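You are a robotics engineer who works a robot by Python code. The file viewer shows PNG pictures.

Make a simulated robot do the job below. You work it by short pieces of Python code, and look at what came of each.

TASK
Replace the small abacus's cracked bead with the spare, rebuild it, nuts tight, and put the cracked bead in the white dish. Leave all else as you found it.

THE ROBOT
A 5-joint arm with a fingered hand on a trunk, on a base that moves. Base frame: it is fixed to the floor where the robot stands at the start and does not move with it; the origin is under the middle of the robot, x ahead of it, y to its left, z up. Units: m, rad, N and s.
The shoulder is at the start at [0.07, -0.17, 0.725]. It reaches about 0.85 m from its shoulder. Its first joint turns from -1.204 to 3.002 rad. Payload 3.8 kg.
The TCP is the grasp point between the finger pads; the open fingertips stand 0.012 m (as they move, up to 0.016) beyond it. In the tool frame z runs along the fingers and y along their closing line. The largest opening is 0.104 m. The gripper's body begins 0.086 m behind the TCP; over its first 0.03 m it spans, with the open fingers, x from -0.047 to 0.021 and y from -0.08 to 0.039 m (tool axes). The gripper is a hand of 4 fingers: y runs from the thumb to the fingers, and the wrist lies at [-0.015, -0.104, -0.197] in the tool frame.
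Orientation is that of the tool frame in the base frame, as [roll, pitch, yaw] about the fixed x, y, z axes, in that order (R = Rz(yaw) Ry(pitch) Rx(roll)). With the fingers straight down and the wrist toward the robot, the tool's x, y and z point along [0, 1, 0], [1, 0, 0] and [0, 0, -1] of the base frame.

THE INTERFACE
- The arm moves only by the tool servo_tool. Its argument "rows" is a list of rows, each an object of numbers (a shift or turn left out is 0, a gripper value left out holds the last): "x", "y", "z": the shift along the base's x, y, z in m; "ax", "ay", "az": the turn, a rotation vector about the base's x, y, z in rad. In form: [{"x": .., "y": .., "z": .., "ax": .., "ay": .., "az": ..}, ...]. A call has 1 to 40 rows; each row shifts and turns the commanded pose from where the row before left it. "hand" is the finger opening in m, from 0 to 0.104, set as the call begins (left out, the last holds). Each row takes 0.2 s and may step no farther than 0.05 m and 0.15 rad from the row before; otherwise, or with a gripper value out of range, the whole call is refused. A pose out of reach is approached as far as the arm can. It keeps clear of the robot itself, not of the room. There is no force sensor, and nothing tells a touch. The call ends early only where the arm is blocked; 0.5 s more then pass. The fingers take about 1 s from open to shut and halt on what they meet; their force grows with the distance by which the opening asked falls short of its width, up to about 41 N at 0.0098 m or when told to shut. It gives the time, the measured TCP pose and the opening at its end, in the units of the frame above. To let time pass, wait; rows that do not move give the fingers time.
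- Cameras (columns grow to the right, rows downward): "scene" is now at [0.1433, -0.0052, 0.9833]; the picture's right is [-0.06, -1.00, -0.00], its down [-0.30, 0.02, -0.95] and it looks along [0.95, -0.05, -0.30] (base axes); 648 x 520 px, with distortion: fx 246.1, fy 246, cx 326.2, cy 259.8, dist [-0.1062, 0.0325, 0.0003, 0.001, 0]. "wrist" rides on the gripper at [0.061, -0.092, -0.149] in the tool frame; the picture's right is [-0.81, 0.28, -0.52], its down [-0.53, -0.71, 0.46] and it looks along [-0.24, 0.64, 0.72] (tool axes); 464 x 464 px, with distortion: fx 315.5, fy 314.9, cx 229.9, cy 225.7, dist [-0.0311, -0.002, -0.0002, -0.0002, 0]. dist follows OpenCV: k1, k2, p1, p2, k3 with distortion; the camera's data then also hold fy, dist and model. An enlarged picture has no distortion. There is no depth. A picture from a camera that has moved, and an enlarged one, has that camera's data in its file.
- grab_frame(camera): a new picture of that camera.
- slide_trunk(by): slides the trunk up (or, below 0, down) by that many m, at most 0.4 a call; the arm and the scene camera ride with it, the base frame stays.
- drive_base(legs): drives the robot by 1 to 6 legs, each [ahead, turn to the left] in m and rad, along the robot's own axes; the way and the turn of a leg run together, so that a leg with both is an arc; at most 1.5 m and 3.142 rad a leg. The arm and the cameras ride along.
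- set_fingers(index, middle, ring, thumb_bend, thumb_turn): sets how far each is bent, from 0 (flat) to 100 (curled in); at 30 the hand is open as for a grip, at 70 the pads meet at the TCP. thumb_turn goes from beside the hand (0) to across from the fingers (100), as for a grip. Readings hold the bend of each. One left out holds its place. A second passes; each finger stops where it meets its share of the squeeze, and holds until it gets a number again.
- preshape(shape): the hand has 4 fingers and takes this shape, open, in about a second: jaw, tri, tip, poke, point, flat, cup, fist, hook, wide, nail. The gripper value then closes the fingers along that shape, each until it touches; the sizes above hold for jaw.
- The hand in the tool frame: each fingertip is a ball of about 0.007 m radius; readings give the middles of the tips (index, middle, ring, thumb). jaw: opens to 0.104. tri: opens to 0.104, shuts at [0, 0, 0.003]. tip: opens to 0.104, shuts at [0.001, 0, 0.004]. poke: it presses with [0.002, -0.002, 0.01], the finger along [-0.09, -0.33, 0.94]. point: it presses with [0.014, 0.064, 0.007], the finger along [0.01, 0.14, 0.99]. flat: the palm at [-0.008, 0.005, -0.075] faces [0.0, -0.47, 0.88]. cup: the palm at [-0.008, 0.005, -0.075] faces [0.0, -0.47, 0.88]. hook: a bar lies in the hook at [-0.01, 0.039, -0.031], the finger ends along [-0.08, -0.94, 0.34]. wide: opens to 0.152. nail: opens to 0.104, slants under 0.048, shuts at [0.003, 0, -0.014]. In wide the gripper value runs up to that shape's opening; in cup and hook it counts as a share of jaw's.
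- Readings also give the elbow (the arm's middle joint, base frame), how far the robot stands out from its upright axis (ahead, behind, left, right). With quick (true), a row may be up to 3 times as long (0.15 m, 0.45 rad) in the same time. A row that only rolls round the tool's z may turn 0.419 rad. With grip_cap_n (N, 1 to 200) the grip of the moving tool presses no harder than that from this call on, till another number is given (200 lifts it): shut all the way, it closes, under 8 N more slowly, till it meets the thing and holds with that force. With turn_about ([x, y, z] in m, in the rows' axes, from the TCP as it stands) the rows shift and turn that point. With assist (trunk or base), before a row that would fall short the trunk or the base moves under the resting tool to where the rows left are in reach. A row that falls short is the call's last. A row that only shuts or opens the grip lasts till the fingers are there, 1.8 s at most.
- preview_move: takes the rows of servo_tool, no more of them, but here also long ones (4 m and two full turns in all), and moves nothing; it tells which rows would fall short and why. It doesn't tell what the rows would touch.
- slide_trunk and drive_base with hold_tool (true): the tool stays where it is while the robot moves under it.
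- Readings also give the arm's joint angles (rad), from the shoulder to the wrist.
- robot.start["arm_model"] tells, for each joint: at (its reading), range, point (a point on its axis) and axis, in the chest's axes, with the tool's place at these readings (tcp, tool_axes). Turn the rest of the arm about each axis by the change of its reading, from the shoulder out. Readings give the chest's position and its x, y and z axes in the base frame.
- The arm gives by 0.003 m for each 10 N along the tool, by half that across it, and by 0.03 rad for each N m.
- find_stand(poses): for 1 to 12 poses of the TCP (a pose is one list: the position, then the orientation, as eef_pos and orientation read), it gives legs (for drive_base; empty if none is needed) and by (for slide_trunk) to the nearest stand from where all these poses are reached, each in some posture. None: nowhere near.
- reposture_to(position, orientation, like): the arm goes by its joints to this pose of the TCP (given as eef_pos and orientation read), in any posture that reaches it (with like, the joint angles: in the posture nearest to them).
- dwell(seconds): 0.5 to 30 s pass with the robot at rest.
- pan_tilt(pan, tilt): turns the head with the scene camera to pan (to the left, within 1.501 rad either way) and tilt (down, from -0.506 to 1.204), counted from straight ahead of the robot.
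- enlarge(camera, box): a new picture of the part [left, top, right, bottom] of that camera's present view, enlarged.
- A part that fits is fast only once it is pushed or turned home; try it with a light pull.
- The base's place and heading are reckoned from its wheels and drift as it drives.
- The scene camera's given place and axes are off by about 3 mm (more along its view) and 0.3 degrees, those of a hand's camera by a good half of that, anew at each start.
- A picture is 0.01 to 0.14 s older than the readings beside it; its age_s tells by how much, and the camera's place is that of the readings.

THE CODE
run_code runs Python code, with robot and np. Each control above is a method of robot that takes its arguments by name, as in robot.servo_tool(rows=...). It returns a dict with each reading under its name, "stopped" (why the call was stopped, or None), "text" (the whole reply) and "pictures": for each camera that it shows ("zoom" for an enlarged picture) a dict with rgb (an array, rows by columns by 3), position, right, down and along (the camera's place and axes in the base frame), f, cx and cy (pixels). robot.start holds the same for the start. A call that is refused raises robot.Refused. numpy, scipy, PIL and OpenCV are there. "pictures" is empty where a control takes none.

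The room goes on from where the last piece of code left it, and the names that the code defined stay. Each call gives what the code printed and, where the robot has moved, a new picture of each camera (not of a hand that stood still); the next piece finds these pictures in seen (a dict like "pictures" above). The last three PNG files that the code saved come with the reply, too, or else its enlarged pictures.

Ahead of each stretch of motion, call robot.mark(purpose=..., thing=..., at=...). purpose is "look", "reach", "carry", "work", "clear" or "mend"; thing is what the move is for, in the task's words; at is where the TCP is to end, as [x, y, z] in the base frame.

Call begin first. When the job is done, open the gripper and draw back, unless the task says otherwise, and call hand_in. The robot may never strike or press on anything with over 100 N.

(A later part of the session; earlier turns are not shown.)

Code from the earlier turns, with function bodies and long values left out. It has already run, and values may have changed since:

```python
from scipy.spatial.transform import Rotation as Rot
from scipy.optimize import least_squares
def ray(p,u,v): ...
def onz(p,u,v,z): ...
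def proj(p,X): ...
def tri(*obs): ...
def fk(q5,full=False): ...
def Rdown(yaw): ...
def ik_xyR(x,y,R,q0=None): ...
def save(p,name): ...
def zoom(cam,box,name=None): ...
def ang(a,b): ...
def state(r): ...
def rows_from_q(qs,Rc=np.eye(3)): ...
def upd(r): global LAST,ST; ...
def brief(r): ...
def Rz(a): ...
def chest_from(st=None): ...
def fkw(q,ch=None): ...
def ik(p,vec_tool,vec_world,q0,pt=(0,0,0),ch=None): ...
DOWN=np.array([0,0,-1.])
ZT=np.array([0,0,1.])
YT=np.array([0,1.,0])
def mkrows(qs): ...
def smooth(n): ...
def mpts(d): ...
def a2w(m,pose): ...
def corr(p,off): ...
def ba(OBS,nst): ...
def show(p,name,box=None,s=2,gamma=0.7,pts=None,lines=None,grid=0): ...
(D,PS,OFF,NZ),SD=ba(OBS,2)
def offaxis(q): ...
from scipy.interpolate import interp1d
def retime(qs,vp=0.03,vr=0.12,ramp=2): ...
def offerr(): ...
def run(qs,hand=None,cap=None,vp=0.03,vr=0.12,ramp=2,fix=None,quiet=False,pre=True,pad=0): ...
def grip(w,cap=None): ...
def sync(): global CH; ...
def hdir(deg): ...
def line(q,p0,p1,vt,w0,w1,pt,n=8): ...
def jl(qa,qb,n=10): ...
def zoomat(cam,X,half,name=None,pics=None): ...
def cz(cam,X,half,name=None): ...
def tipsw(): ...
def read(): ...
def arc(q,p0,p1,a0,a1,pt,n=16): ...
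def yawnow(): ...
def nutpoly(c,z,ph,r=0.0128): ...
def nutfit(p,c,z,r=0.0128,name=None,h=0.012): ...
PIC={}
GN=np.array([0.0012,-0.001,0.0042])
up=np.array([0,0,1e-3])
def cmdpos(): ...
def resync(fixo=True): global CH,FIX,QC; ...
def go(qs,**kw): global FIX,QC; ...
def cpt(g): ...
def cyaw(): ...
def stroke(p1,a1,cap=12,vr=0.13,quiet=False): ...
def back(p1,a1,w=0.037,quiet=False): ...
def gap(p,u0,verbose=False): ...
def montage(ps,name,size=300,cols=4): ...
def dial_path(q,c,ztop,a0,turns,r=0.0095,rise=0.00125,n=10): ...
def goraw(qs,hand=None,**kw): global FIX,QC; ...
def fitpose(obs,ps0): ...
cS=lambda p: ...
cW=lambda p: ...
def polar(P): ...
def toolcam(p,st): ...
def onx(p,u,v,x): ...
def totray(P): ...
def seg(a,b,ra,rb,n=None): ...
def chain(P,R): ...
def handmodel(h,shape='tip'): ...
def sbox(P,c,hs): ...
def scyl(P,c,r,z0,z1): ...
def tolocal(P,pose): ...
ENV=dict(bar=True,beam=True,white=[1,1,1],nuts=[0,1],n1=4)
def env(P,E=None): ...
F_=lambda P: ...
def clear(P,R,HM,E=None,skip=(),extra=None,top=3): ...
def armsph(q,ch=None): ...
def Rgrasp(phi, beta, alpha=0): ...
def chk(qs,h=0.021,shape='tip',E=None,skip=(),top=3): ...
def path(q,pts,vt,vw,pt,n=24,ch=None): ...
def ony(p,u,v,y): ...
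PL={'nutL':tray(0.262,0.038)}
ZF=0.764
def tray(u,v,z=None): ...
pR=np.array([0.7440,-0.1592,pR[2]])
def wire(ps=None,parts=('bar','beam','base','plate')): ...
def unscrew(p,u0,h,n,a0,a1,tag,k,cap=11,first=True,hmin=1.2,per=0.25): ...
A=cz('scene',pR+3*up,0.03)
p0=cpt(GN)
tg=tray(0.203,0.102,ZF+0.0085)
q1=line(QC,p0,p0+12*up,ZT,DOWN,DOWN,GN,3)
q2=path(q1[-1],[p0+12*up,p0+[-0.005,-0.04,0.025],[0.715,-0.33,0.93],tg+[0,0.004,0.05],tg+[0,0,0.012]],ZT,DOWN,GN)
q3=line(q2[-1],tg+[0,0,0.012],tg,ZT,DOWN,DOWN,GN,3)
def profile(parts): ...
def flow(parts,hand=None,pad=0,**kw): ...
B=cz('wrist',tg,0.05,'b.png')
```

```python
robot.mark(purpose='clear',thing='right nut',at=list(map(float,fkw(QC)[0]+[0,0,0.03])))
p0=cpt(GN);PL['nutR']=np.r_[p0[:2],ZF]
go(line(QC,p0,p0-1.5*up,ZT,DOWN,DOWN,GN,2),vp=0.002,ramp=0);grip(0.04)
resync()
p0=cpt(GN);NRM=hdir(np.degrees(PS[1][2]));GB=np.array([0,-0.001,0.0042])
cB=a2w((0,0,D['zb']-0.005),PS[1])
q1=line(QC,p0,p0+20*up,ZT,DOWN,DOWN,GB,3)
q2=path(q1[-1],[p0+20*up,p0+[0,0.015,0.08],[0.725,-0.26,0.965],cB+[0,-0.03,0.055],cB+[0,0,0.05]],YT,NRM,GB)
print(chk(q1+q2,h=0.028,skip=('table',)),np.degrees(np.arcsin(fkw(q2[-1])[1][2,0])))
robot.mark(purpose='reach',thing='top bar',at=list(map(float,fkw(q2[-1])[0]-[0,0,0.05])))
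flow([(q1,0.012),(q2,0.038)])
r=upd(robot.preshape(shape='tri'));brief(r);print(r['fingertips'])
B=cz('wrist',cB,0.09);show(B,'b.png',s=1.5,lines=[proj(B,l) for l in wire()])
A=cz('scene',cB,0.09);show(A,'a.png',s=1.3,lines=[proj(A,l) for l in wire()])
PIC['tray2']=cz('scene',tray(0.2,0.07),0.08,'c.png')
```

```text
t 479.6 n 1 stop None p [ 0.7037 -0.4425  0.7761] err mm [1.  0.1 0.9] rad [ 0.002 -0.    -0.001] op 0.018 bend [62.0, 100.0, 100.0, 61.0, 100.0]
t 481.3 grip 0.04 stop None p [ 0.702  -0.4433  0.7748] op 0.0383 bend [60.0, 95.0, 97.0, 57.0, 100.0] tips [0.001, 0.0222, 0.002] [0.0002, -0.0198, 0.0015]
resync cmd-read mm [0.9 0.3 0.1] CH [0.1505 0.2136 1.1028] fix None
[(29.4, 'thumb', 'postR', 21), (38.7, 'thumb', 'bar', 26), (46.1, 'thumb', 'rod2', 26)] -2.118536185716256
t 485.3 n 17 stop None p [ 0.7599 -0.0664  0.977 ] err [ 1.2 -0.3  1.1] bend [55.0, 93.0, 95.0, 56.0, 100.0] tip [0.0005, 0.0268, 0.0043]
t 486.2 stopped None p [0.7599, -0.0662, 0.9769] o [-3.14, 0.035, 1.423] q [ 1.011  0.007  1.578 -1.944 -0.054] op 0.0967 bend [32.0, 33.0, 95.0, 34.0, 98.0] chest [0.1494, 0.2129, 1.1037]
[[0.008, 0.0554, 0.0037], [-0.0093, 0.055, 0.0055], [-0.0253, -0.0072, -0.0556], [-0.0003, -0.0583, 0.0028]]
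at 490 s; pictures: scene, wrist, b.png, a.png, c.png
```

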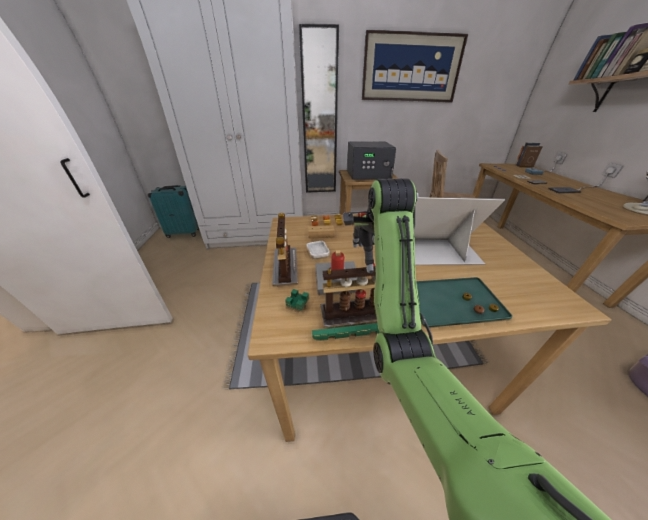

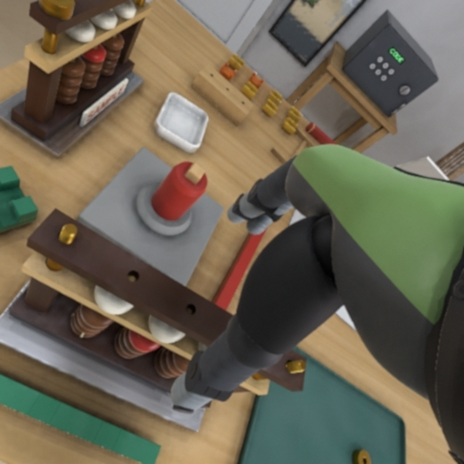

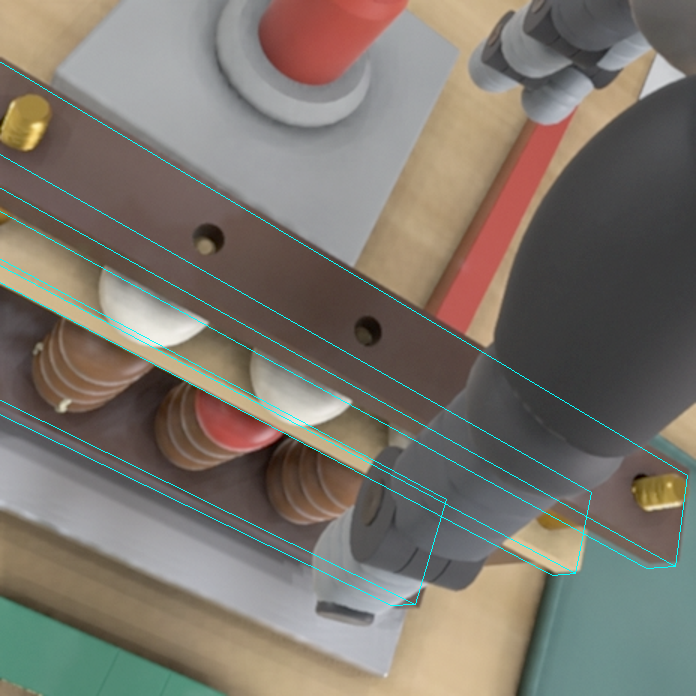

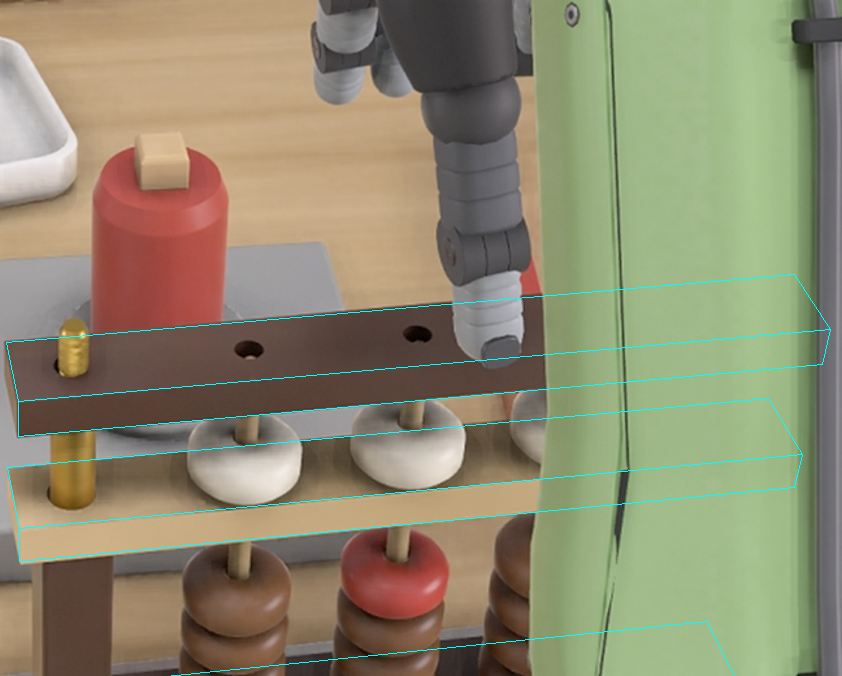

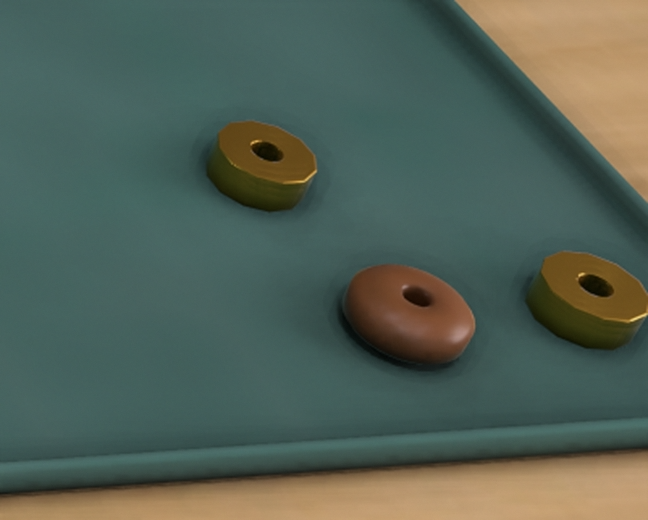

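```python
resync()
GB=np.array([-0.0003,-0.001,0.0045]);cB=a2w((0,0,D['zb']-0.0055),PS[1])
p0=cpt(GB)
flow([(line(QC,p0,cB,YT,NRM,NRM,GB,5),0.012)],hand=0.044)
robot.mark(purpose='carry',thing='top bar',at=list(map(float,fkw(QC)[0]+[0,0,0.03])))
grip(0,cap=12);print(LAST['fingertips'])
B=cz('wrist',cB,0.05);show(B,'a.png',s=1.3,lines=[proj(B,l) for l in wire()])
P0,R0=fkw(QC);BAR=dict(c=R0.T@(a2w((0,0,D['zb']-0.006),PS[1])-P0),R=R0.T@Rz(PS[1][2]))
flow([(line(QC,cB,cB+6*up,YT,NRM,NRM,GB,3),0.003)])
Z=cS(zoom('scene',[312,240,412,325]));show(Z,'b.png',s=1.5,lines=[proj(Z,[np.array(a)+6*up for a in wire()[0]]),proj(Z,wire()[2])])
```

```text
resync cmd-read mm [-1.1  0.1 -1. ] CH [0.1496 0.2144 1.103 ] fix None
t 501.0 n 5 stop None p [ 0.7585 -0.0664  0.9258] err [-0.3 -0.6  0.1] bend [52.0, 53.0, 95.0, 53.0, 100.0] tip [0.0091, 0.0293, 0.004]
t 502.3 grip 0 stop None p [ 0.76   -0.0654  0.9266] op 0.0199 bend [63.0, 63.0, 95.0, 60.0, 100.0] tips [0.0088, 0.0143, 0.0042] [0.0005, -0.0225, 0.003]
[[0.0088, 0.0143, 0.0042], [-0.0092, 0.0158, 0.0046], [-0.0253, -0.0068, -0.0551], [0.0005, -0.0225, 0.003]]
t 503.2 n 3 stop None p [ 0.758  -0.066   0.9297] err [-0.8 -0.2 -2. ] bend [62.0, 64.0, 100.0, 61.0, 100.0] tip [0.0092, 0.0154, 0.0049]
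at 503 s; pictures: scene, wrist, a.png, b.png
```

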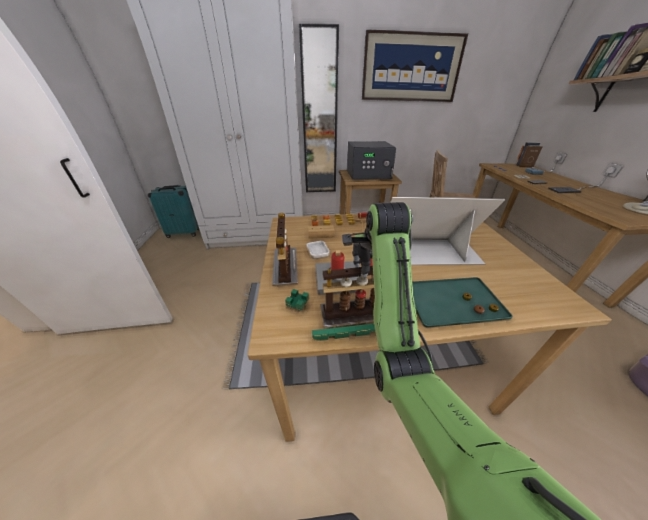

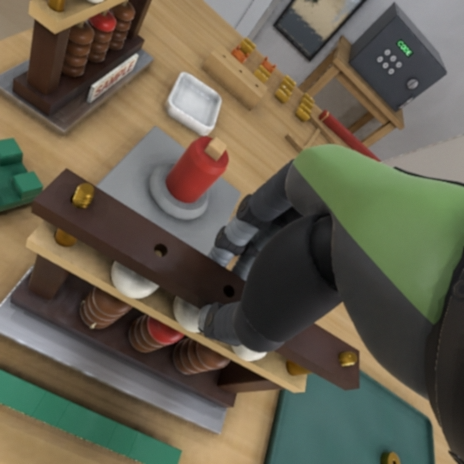

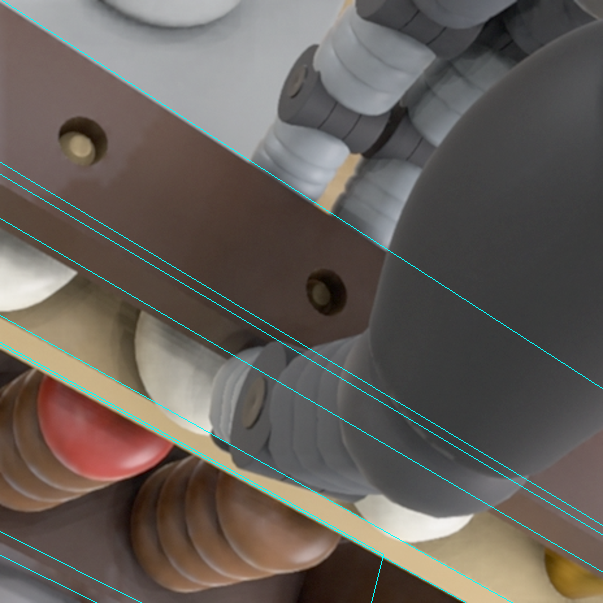

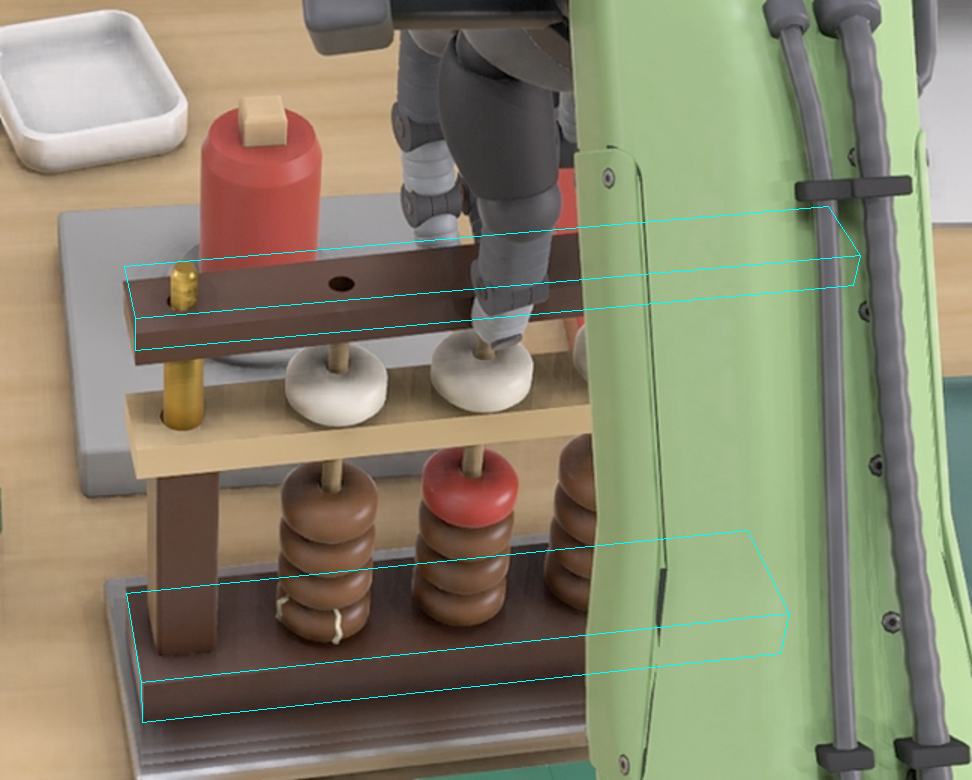

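```python
flow([(line(QC,cB+6*up,cB+11*up,YT,NRM,NRM,GB,3),0.003)])
Z=cS(zoom('scene',[312,240,412,325]));show(Z,'b.png',s=1.5,lines=[proj(Z,[np.array(a)+11*up for a in wire()[0]]),proj(Z,wire()[2])])
W=cW(robot.grab_frame(camera='wrist')['pictures']['wrist']);Zw=cW(zoom('wrist',[10,130,380,420]));show(Zw,'a.png',s=2,lines=[proj(Zw,[np.array(a)+11*up for a in wire()[0]]),proj(Zw,wire()[1])]);print(LAST['fingertips'])
```

```text
t 504.0 n 2 stop None p [ 0.7602 -0.0653  0.9373] err [1.4 0.5 0.6] bend [63.0, 64.0, 100.0, 61.0, 100.0] tip [0.0092, 0.0154, 0.0049]
[[0.0092, 0.0154, 0.0049], [-0.0098, 0.0148, 0.0045], [-0.0248, -0.0048, -0.0655], [-0.0002, -0.0213, 0.0024]]
at 504 s; pictures: scene, wrist, b.png, a.png
```

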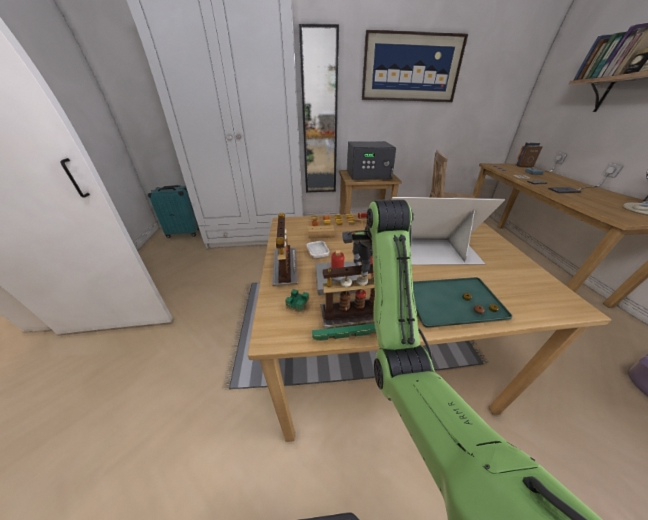

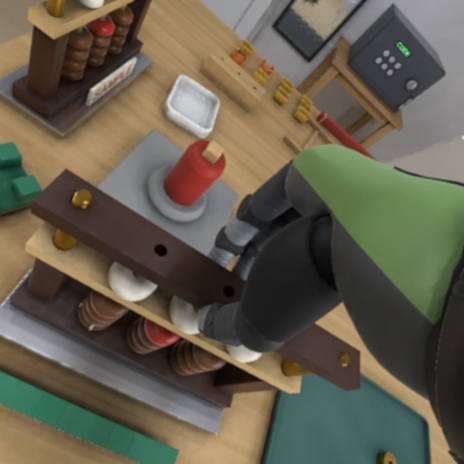

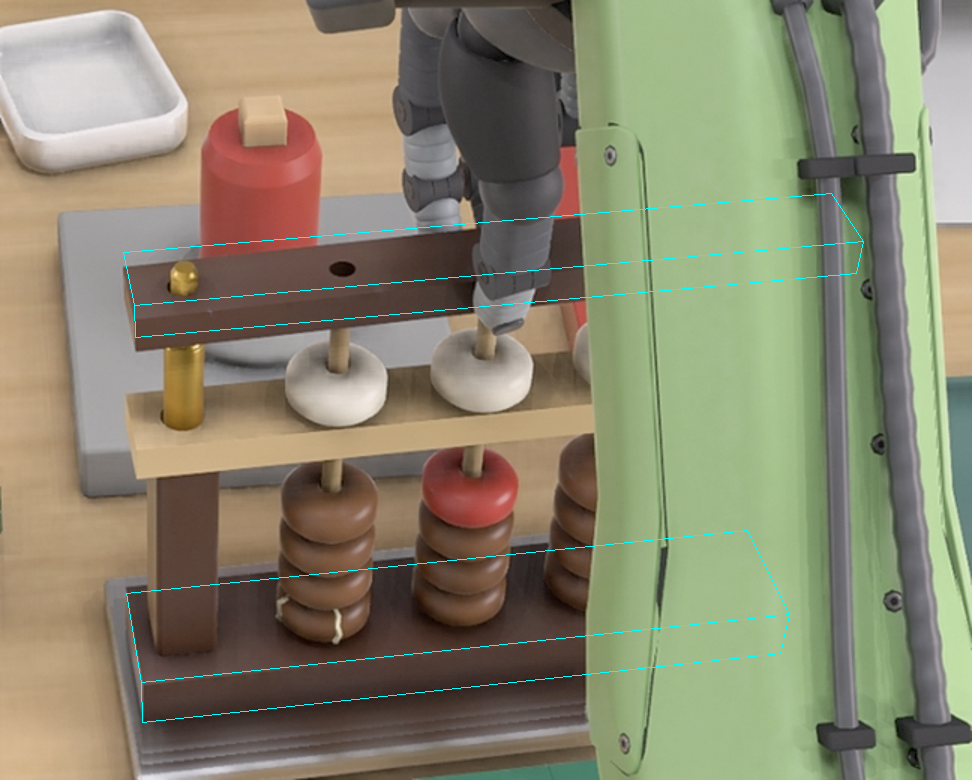

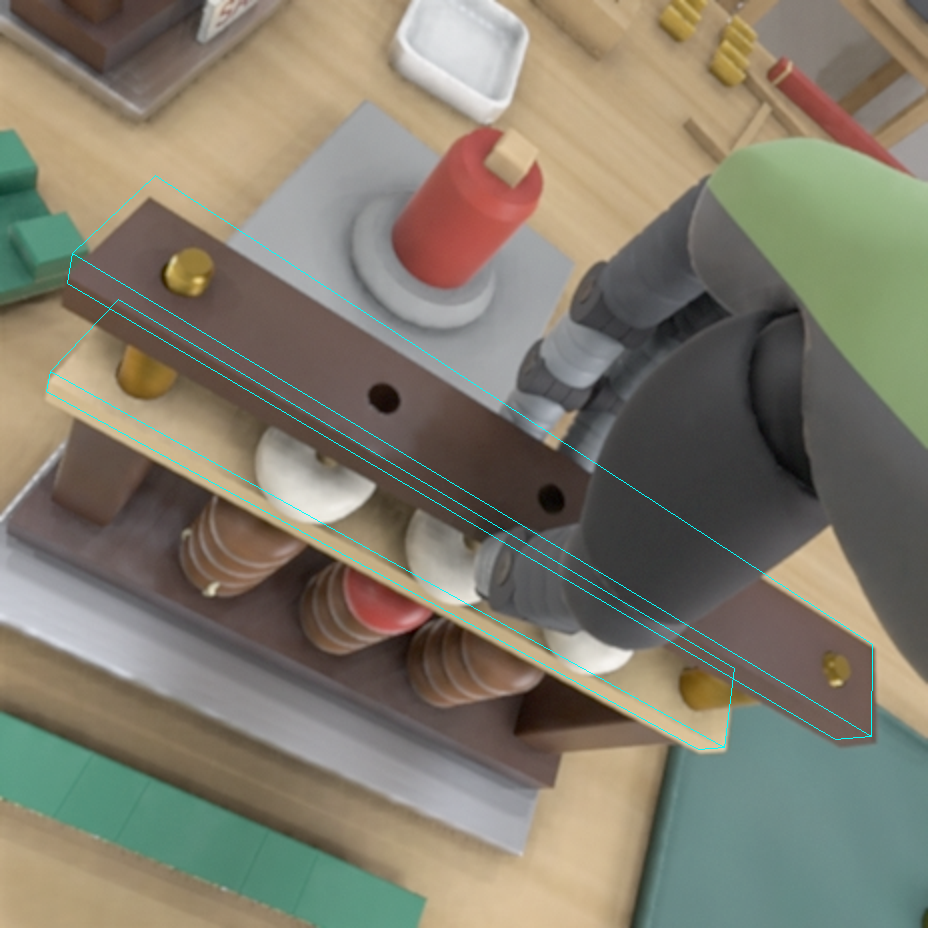

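```python
flow([(line(QC,cB+11*up,cB+45*up,YT,NRM,NRM,GB,6),0.005)])
Z=cS(zoom('scene',[312,235,412,320]));show(Z,'b.png',s=1.5,lines=[proj(Z,[np.array(a)+45*up for a in wire()[0]]),proj(Z,wire()[2])])
Zw=cW(zoom('wrist',[10,130,380,420]));show(Zw,'a.png',s=2,lines=[proj(Zw,[np.array(a)+45*up for a in wire()[0]]),proj(Zw,wire()[1])]);print(LAST['fingertips'])
```

```text
t 505.8 n 7 stop None p [ 0.7583 -0.0665  0.9699] err [-0.5 -0.7 -0.8] bend [63.0, 64.0, 100.0, 61.0, 100.0] tip [0.0092, 0.0154, 0.0049]
[[0.0092, 0.0154, 0.0049], [-0.0098, 0.0148, 0.0045], [-0.0248, -0.0048, -0.0655], [-0.0002, -0.0213, 0.0024]]
at 506 s; pictures: scene, wrist, b.png, a.png
```

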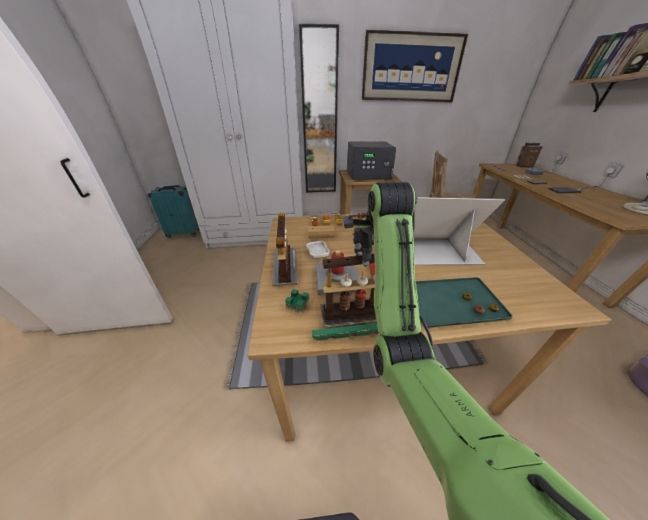

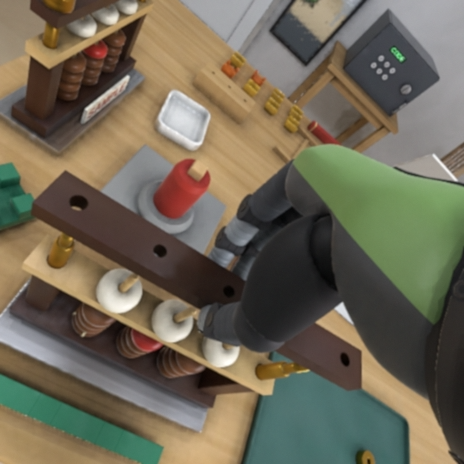

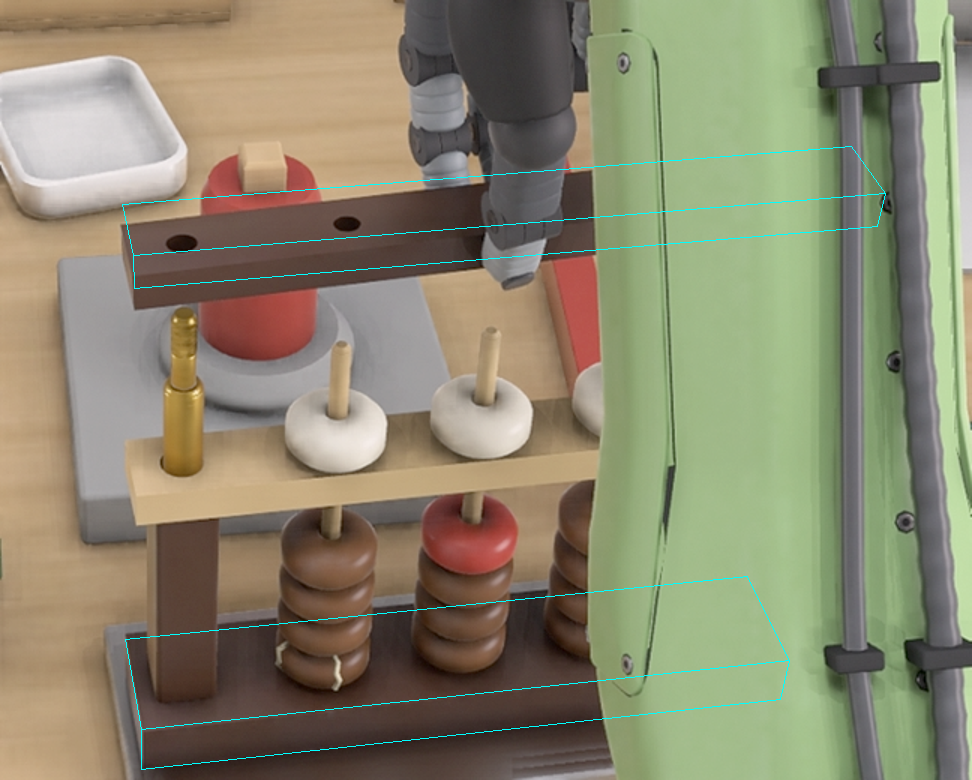

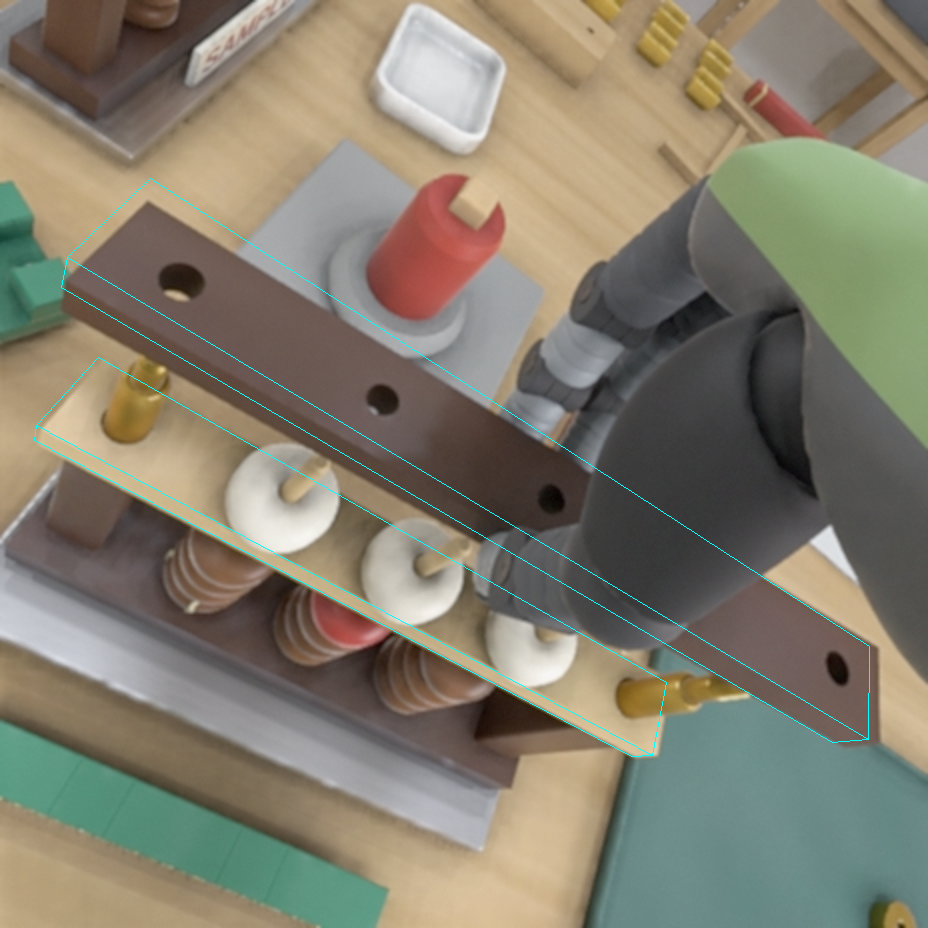

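```python
def barpts(th=0.0118):
    L,Wd,Ls,Lr,t=D['Lb'],D['Wb'],D['Ls'],D['Lr'],th/2
    # local frame: x across (back), y along (left), z up
    o=dict(HL=(0,Ls,t),H1=(0,Lr,t),H2=(0,0,t),H3=(0,-Lr,t),HR=(0,-Ls,t))
    for n,sx,sy in (('FL',-1,1),('BL',1,1),('FR',-1,-1),('BR',1,-1)): o[n]=(sx*Wd,sy*L,t);o[n+'b']=(sx*Wd,sy*L,-t)
    return {k:np.array(v) for k,v in o.items()}
BP=barpts()
def fitbar(obs,c0,R0,flat=False):
    def f(x):
        R=Rot.from_rotvec(x[3:]).as_matrix()@R0;res=[]
        for p,s,ob in obs:
            for k_,uv in ob.items():
                X=x[:3]+R@BP[k_];res+=list((proj(p,X)-((np.array(uv)+.5)/s-.5))/p['f']*np.linalg.norm(X-p['position'])*1000)
        if flat: res+=list(R[2,:2]*1000)
        if flat is not False and flat is not True: res+=[(x[2]-flat)*1000]
        return res
    r=least_squares(f,np.r_[c0,0,0,0],x_scale=1e-3);R=Rot.from_rotvec(r.x[3:]).as_matrix()@R0
    print('bar c',r.x[:3],'rpy deg',Rot.from_matrix(R).as_euler('xyz',degrees=True).round(2),'res',np.round(r.fun,1));return r.x[:3],R
def barwire(c,R): return [[c+R@BP[k_] for k_ in ('FL','FR','BR','BL','FL','FLb','FRb','FR')]]
ow=(Zw,2,dict(HL=(181,282),H1=(382,399),H2=(551,498),HR=(838,668),BL=(148,202),FL=(63,283),FLb=(66,308),FR=(879,741),BR=(879,647),FRb=(843,746)))
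osn=(Z,1.5,dict(HL=(182,243),H1=(346,223),BL=(121,226),FL=(132,276),FLb=(133,309)))
c,Rb=fitbar([ow],cB+45*up,Rz(PS[1][2]));c,Rb=fitbar([ow,osn],cB+45*up,Rz(PS[1][2]))
P0,R0=fkw(QC);BAR=dict(c=R0.T@(c-P0),R=R0.T@Rb);print(BAR['c'])
print('rod tips',tri((Z,341/1.5,345/1.5),(Zw,324/2,466/2)),tri((Z,491/1.5,331/1.5),(Zw,467/2,545/2)),a2w((-D['Lr'],0,0),PS[1]))
ENV['bar']=False
def held(q,OB):
    P,R=fkw(q);return P+R@OB['c'],R@OB['R']
def chkbar(qs,OB,skip=()):
    best={}
    for i,q in enumerate(qs):
        c,R=held(q,OB);S=np.array([c+R@np.array([a,b,0]) for a in (-.0066,.0066) for b in np.linspace(-.1034,.1034,24)])
        for k_,dv in env(S).items():
            v=round((dv.min()-.006)*1000,1)
            if k_ not in skip and (k_ not in best or v<best[k_][0]): best[k_]=(v,k_,i)
    return sorted(best.values())[:4]
ZR=0.771
tg=tray(0.052,0.056,ZR+0.006);AB=BAR['R'][:,2]
q,e=ik(tg,AB,ZT,[0.6,0.4,1.4,-1.5,0.5],BAR['c']);c,Rb=held(q,BAR);print(q,e,totray(c+Rb@BP['HL']),totray(c+Rb@BP['HR']),np.degrees(np.arctan2(Rb[1,0],Rb[0,0]))+11,chk([q],skip=('table',)),chkbar([q],BAR))
```

```text
bar c [ 0.757  -0.0672  0.964 ] rpy deg [-2.36 -0.53 -8.43] res [ 0.2 -0.  -0.   0.2 -0.3  0.2 -0.3 -0.1 -0.2 -0.2  0.7 -0.5 -0.6  0.5 -0.   0.3  0.4  0.2  0.1 -0.4]
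bar c [ 0.7574 -0.0665  0.9637] rpy deg [-2.9  -0.32 -8.83] res [-0.2 -0.5 -0.7 -0.4 -1.  -0.4 -0.4 -0.2 -0.4 -0.5  0.5 -1.2 -0.7 -0.1  0.   0.3  0.5  0.1  0.2 -0.3  0.7  0.3  0.9  0.3  0.8 -0.2  0.7  0.3  1.1
  0.4]
[-0.0006 -0.0012  0.0071]
rod tips (array([ 0.7647, -0.0227,  0.9225]), [0.0015, 0.0015]) (array([ 0.7581, -0.0679,  0.9232]), [0.0013, 0.0013]) [ 0.7646 -0.0209  0.    ]
[ 0.6222  0.4119  1.4476 -1.553   0.5977] 1.9460711819237934e-16 [-0.0165  0.1196] [ 0.1205 -0.0076] -42.91112674020074 [(35.4, 'cam', 'postR', 0), (54.2, 'cam', 'beam', 0), (64.2, 'cam', 'rod3', 0)] [(np.float64(11.0), 'table', 0), (np.float64(28.6), 'plate', 0), (np.float64(35.1), 'base', 0), (np.float64(45.9), 'postR', 0)]
at 506 s; pictures: none, as the robot has not moved
```

```python
p0=cpt(BAR['c'])
q2=path(QC,[p0,p0+[-0.035,-0.06,0.006],[0.685,-0.24,0.935],tg+[0,0,0.07],tg+[0,0,0.012]],AB,ZT,BAR['c'],n=30)
print(chk(q2,skip=('table',)),chkbar(q2,BAR))
robot.mark(purpose='carry',thing='top bar',at=list(map(float,fkw(q)[0])))
assert chkbar(q2,BAR)[0][0]>7 and chk(q2,skip=('table',))[0][0]>12
flow([(q2,0.03)])
Z=cz('scene',tg,0.12);Zw=cW(zoom('wrist',[0,100,400,464]))
cb,Rb=held(QC,BAR);trw=[[tray(0,0,ZR),tray(0.304,0,ZR),tray(0.304,0.2,ZR),tray(0.004,0.2,ZR),tray(0,0,ZR)]]
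show(Z,'b.png',s=1.5,lines=[proj(Z,l) for l in barwire(cb,Rb)+trw]);show(Zw,'a.png',s=2,lines=[proj(Zw,l) for l in barwire(cb,Rb)+trw])
```

```text
Traceback (most recent call last):
  File "code69", line 3, in <module>
    q2=path(QC,[p0,p0+[-0.035,-0.06,0.006],[0.685,-0.24,0.935],tg+[0,0,0.07],tg+[0,0,0.012]],AB,ZT,BAR['c'],n=30)
  File "code48", line 7, in path
    b=min(1,s*1.4);q,e=ik(f(s*d[-1]),vt,w0*(1-b)+np.array(vw)*b,q,pt,ch);assert e<4e-4,(s,e,q);out.append(q)
                                                                                ^^^^^^
AssertionError: (np.float64(0.2), 0.0009371011971146402, array([ 0.9659,  0.141 ,  1.6881, -2.0071,  0.0958]))
at 506 s; pictures: none, as the robot has not moved
```

```python
p0=cpt(BAR['c'])
q2=path(QC,[p0,p0+[-0.018,-0.11,0.003],[0.695,-0.272,0.955],tg+[0,0,0.09],tg+[0,0,0.012]],AB,ZT,BAR['c'],n=30)
print(chk(q2,skip=('table',)),chkbar(q2,BAR))
robot.mark(purpose='carry',thing='top bar',at=list(map(float,fkw(q)[0])))
assert chkbar(q2,BAR)[0][0]>7 and chk(q2,skip=('table',))[0][0]>12
flow([(q2,0.03)])
Z=cz('scene',tg,0.12);Zw=cW(zoom('wrist',[0,100,400,464]))
cb,Rb=held(QC,BAR);trw=[[tray(0,0,ZR),tray(0.304,0,ZR),tray(0.304,0.2,ZR),tray(0.004,0.2,ZR),tray(0,0,ZR)]]
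show(Z,'b.png',s=1.5,lines=[proj(Z,l) for l in barwire(cb,Rb)+trw]);show(Zw,'a.png',s=2,lines=[proj(Zw,l) for l in barwire(cb,Rb)+trw])
```

```text
[(23.7, 'thumb', 'postR', 7), (39.9, 'thumb', 'rod3', 3), (40.1, 'thumb', 'rod2', 0)] [(np.float64(12.1), 'postL', 0), (np.float64(17.6), 'postR', 10), (np.float64(23.0), 'table', 29), (np.float64(32.7), 'rod1', 0)]
t 509.4 n 16 stop None p [ 0.6889 -0.2834  0.7967] err [0.8 1.4 0.6] bend [63.0, 64.0, 100.0, 61.0, 100.0] tip [0.0092, 0.0154, 0.0049]
at 509 s; pictures: scene, wrist, b.png, a.png
```

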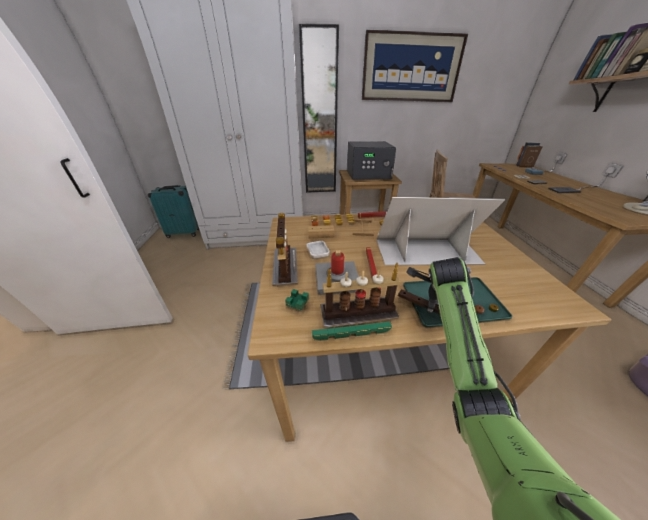

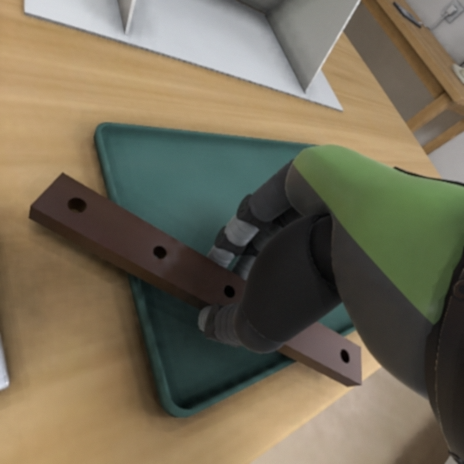

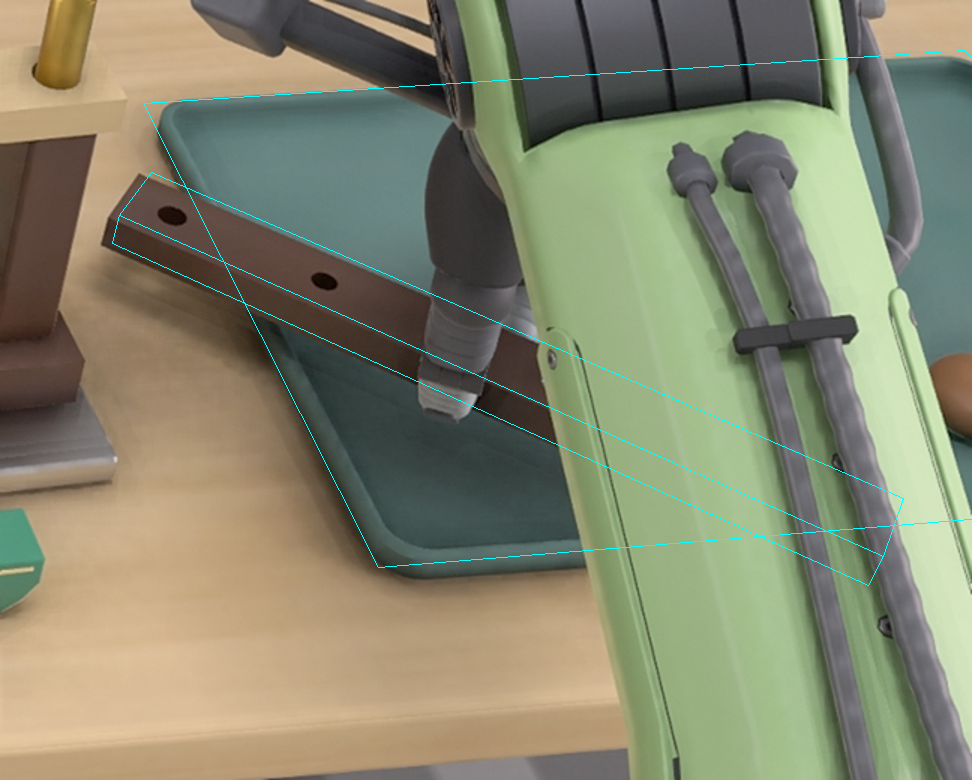

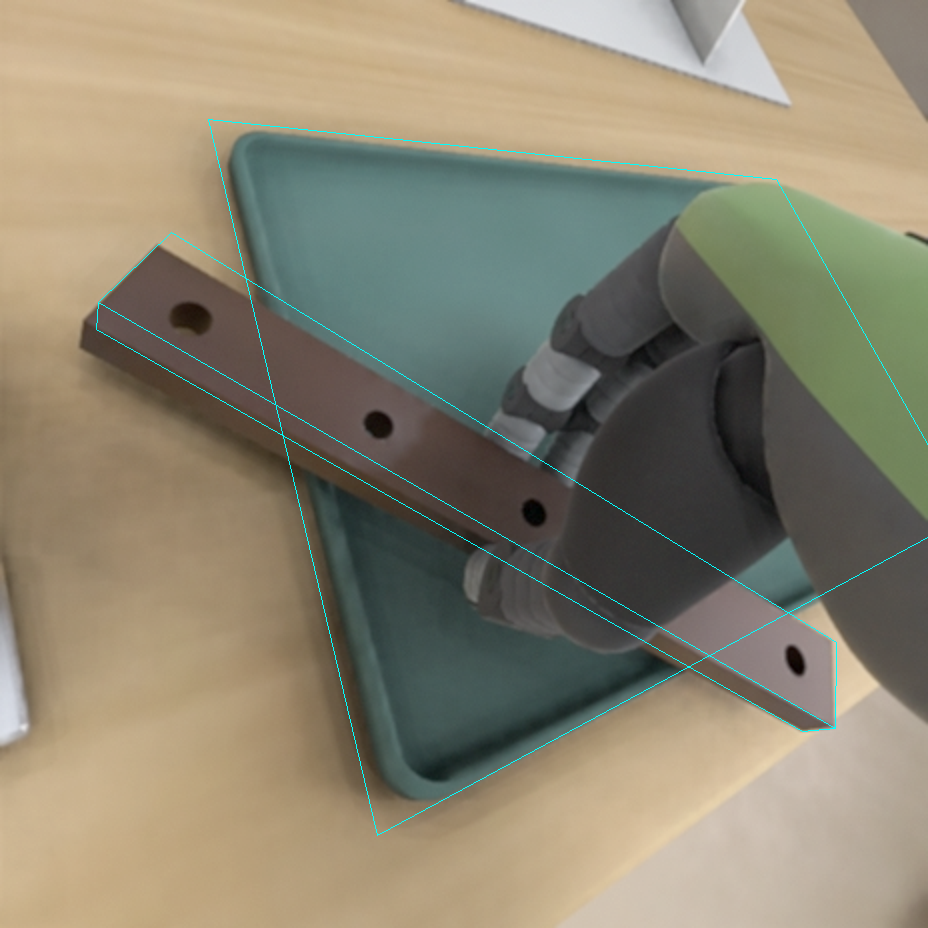

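```python
p0=cpt(BAR['c'])
flow([(line(QC,p0,p0-10*up,AB,ZT,ZT,BAR['c'],3),0.004)])
Zw=cW(zoom('wrist',[0,100,400,464]));cb,Rb=held(QC,BAR);show(Zw,'a.png',s=2,lines=[proj(Zw,l) for l in barwire(cb,Rb)])
```

```text
t 510.3 n 3 stop None p [ 0.6883 -0.2847  0.7863] err [0.2 0.1 0.2] bend [63.0, 64.0, 100.0, 61.0, 100.0] tip [0.0092, 0.0154, 0.0049]
at 510 s; pictures: scene, wrist, a.png
```

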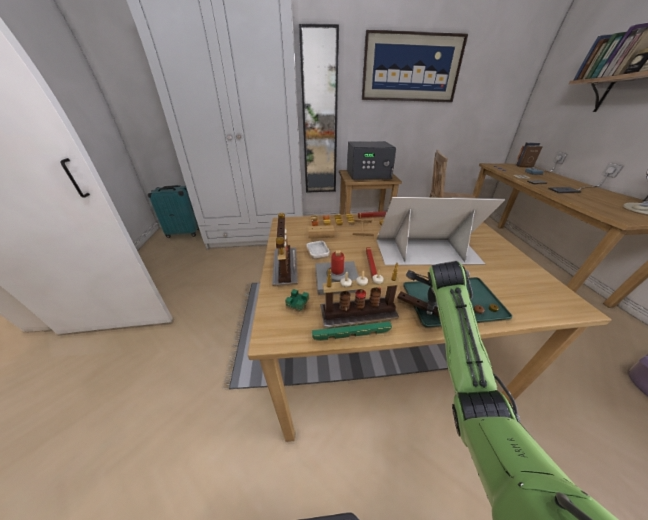

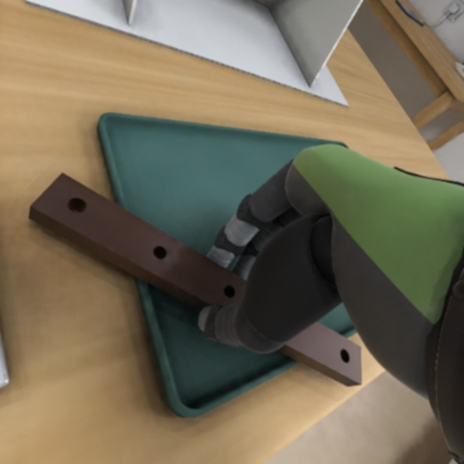

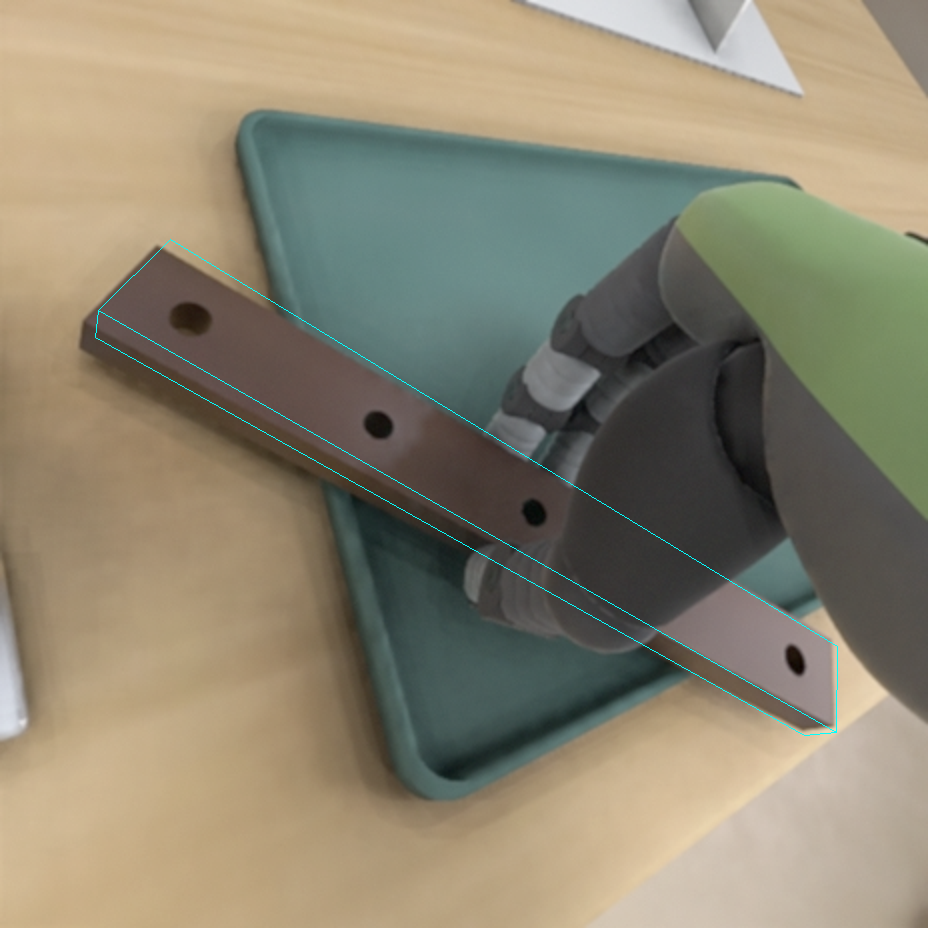

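```python
p0=cpt(BAR['c'])
flow([(line(QC,p0,p0-4*up,AB,ZT,ZT,BAR['c'],3),0.002)])
Zw=cW(zoom('wrist',[0,100,400,464]));cb,Rb=held(QC,BAR);show(Zw,'a.png',s=2,lines=[proj(Zw,l) for l in barwire(cb,Rb)]);print(cb)
```

```text
t 511.4 n 3 stop None p [ 0.6881 -0.284   0.7833] err [-0.   0.8  1.2] bend [63.0, 64.0, 100.0, 61.0, 100.0] tip [0.0092, 0.0154, 0.0049]
[ 0.687  -0.2841  0.775 ]
at 511 s; pictures: scene, wrist, a.png
```

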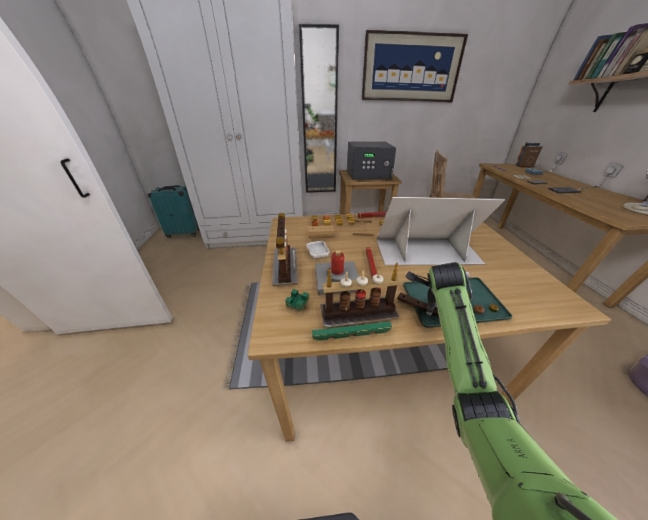

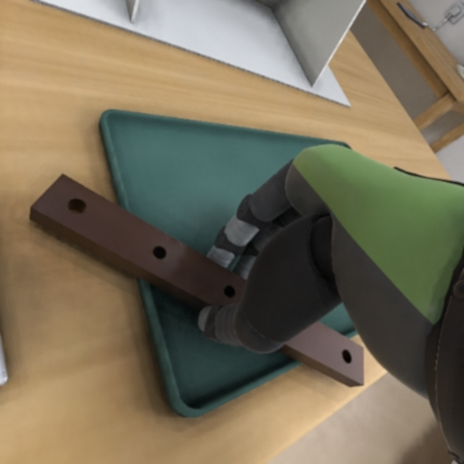

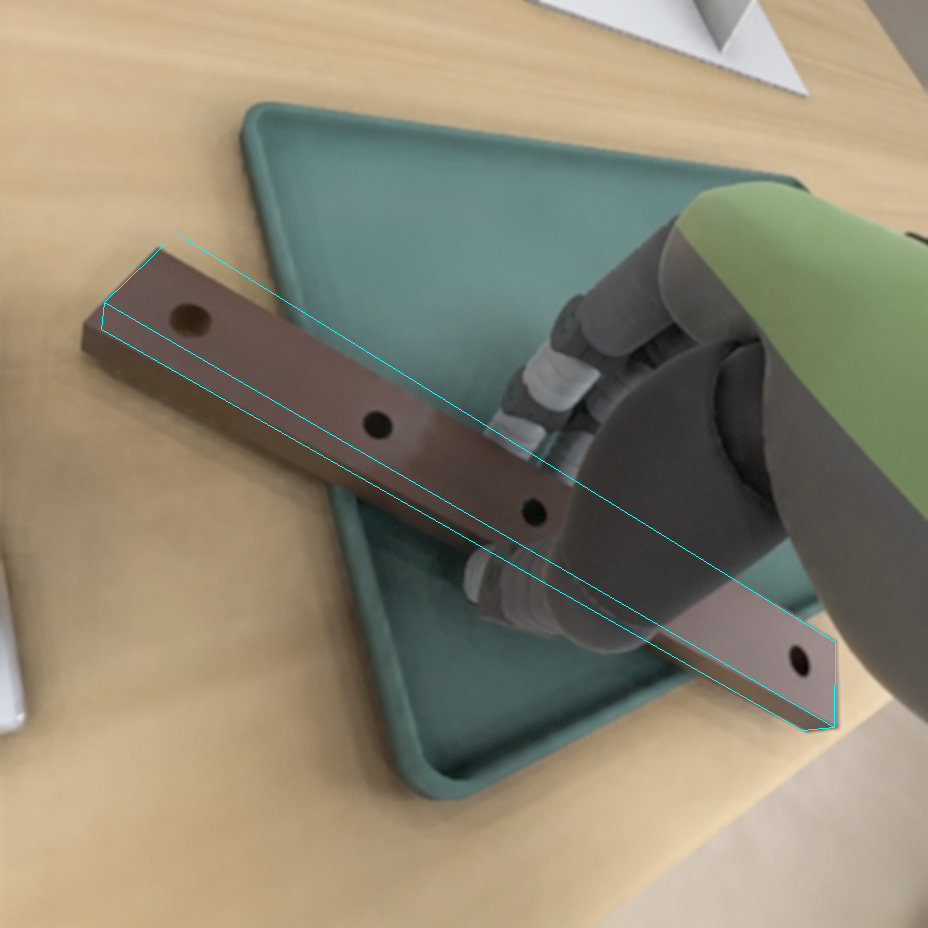

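```python
_hm=handmodel
def handmodel(h,shape='tip'):
    M=_hm(h,'tip')
    if shape=='tri':
        def fing(x0,x1,dz=0):
            dd=h-0.021;return chain([(x0,h,0.005+dz),(x0+(x1-x0)*.15,h+0.0065-dd*.1,-0.007+dz),(x0+(x1-x0)*.5,0.040+dd*.5,-0.026+dz),(x1,0.027,-0.068+dz)],[.007,.008,.009,.011])
        M['index']=np.array(fing(0.009,0.008));M['middle']=np.array(fing(-0.009,-0.012,0.0005))
        M['curl']=np.array(chain([(-0.033,.025,-.072),(-.028,.011,-.032),(-.026,-.008,-.041),(-.025,-.007,-.055)],[.011,.009,.008,.007]))
    return M
robot.mark(purpose='clear',thing='top bar',at=list(map(float,fkw(QC)[0]+[0,0,0.03])))
grip(0.05);resync()
ENV['white']=[1,1,1]
GW=np.array([-0.0003,-0.001,0.0052]);ZW=D['zm']+0.0078
def rodp(i,z): return a2w(((i-1)*D['Lr'],0,z),PS[1])
p0=cpt(GW);tg=rodp(2,ZW)
q1=line(QC,p0,p0+20*up,ZT,DOWN,DOWN,GW,3)
q2=path(q1[-1],[p0+20*up,p0+[0,0,0.09],[0.705,-0.235,0.962],tg+[-0.002,-0.02,0.078],tg+[0,0,0.05]],ZT,DOWN,GW)
q3=line(q2[-1],tg+[0,0,0.05],tg,ZT,DOWN,DOWN,GW,5)
print(chk(q1+q2+q3,h=0.032,shape='tri',skip=('table',),top=5))
robot.mark(purpose='reach',thing='white bead',at=list(map(float,fkw(q3[-1])[0])))
flow([(q1,0.012),(q2,0.038),(q3,0.014)])
B=cz('wrist',tg,0.045);show(B,'a.png',s=1.3,pts=proj(B,[*tipsw()[[0,1,3]],rodp(2,0.923)]))
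Z=cz('scene',tray(0.052,0.056,0.777),0.11,'b.png');PIC['bar_tray']=Z
```

```text
t 513.0 grip 0.05 stop None p [ 0.688  -0.2843  0.783 ] op 0.0501 bend [51.0, 51.0, 95.0, 51.0, 100.0] tips [0.008, 0.0322, 0.0042] [-0.0009, -0.0329, 0.0028]
resync cmd-read mm [ 0.  -0.6 -0.8] CH [0.1497 0.213  1.1036] fix [ 0.0027 -0.0013  0.0017]
[(5.4, 'curl', 'postR', 31), (8.0, 'thumb', 'white3', 31), (12.0, 'thumb', 'beam', 31), (17.1, 'curl', 'rod3', 31), (26.8, 'thumb', 'white2', 31)]
t 517.3 n 17 stop None p [ 0.7533 -0.1108  0.8948] err [ 1.4  0.6 -1.2] bend [51.0, 51.0, 95.0, 51.0, 100.0] tip [0.008, 0.0322, 0.0042]
at 517 s; pictures: scene, wrist, a.png, b.png
```

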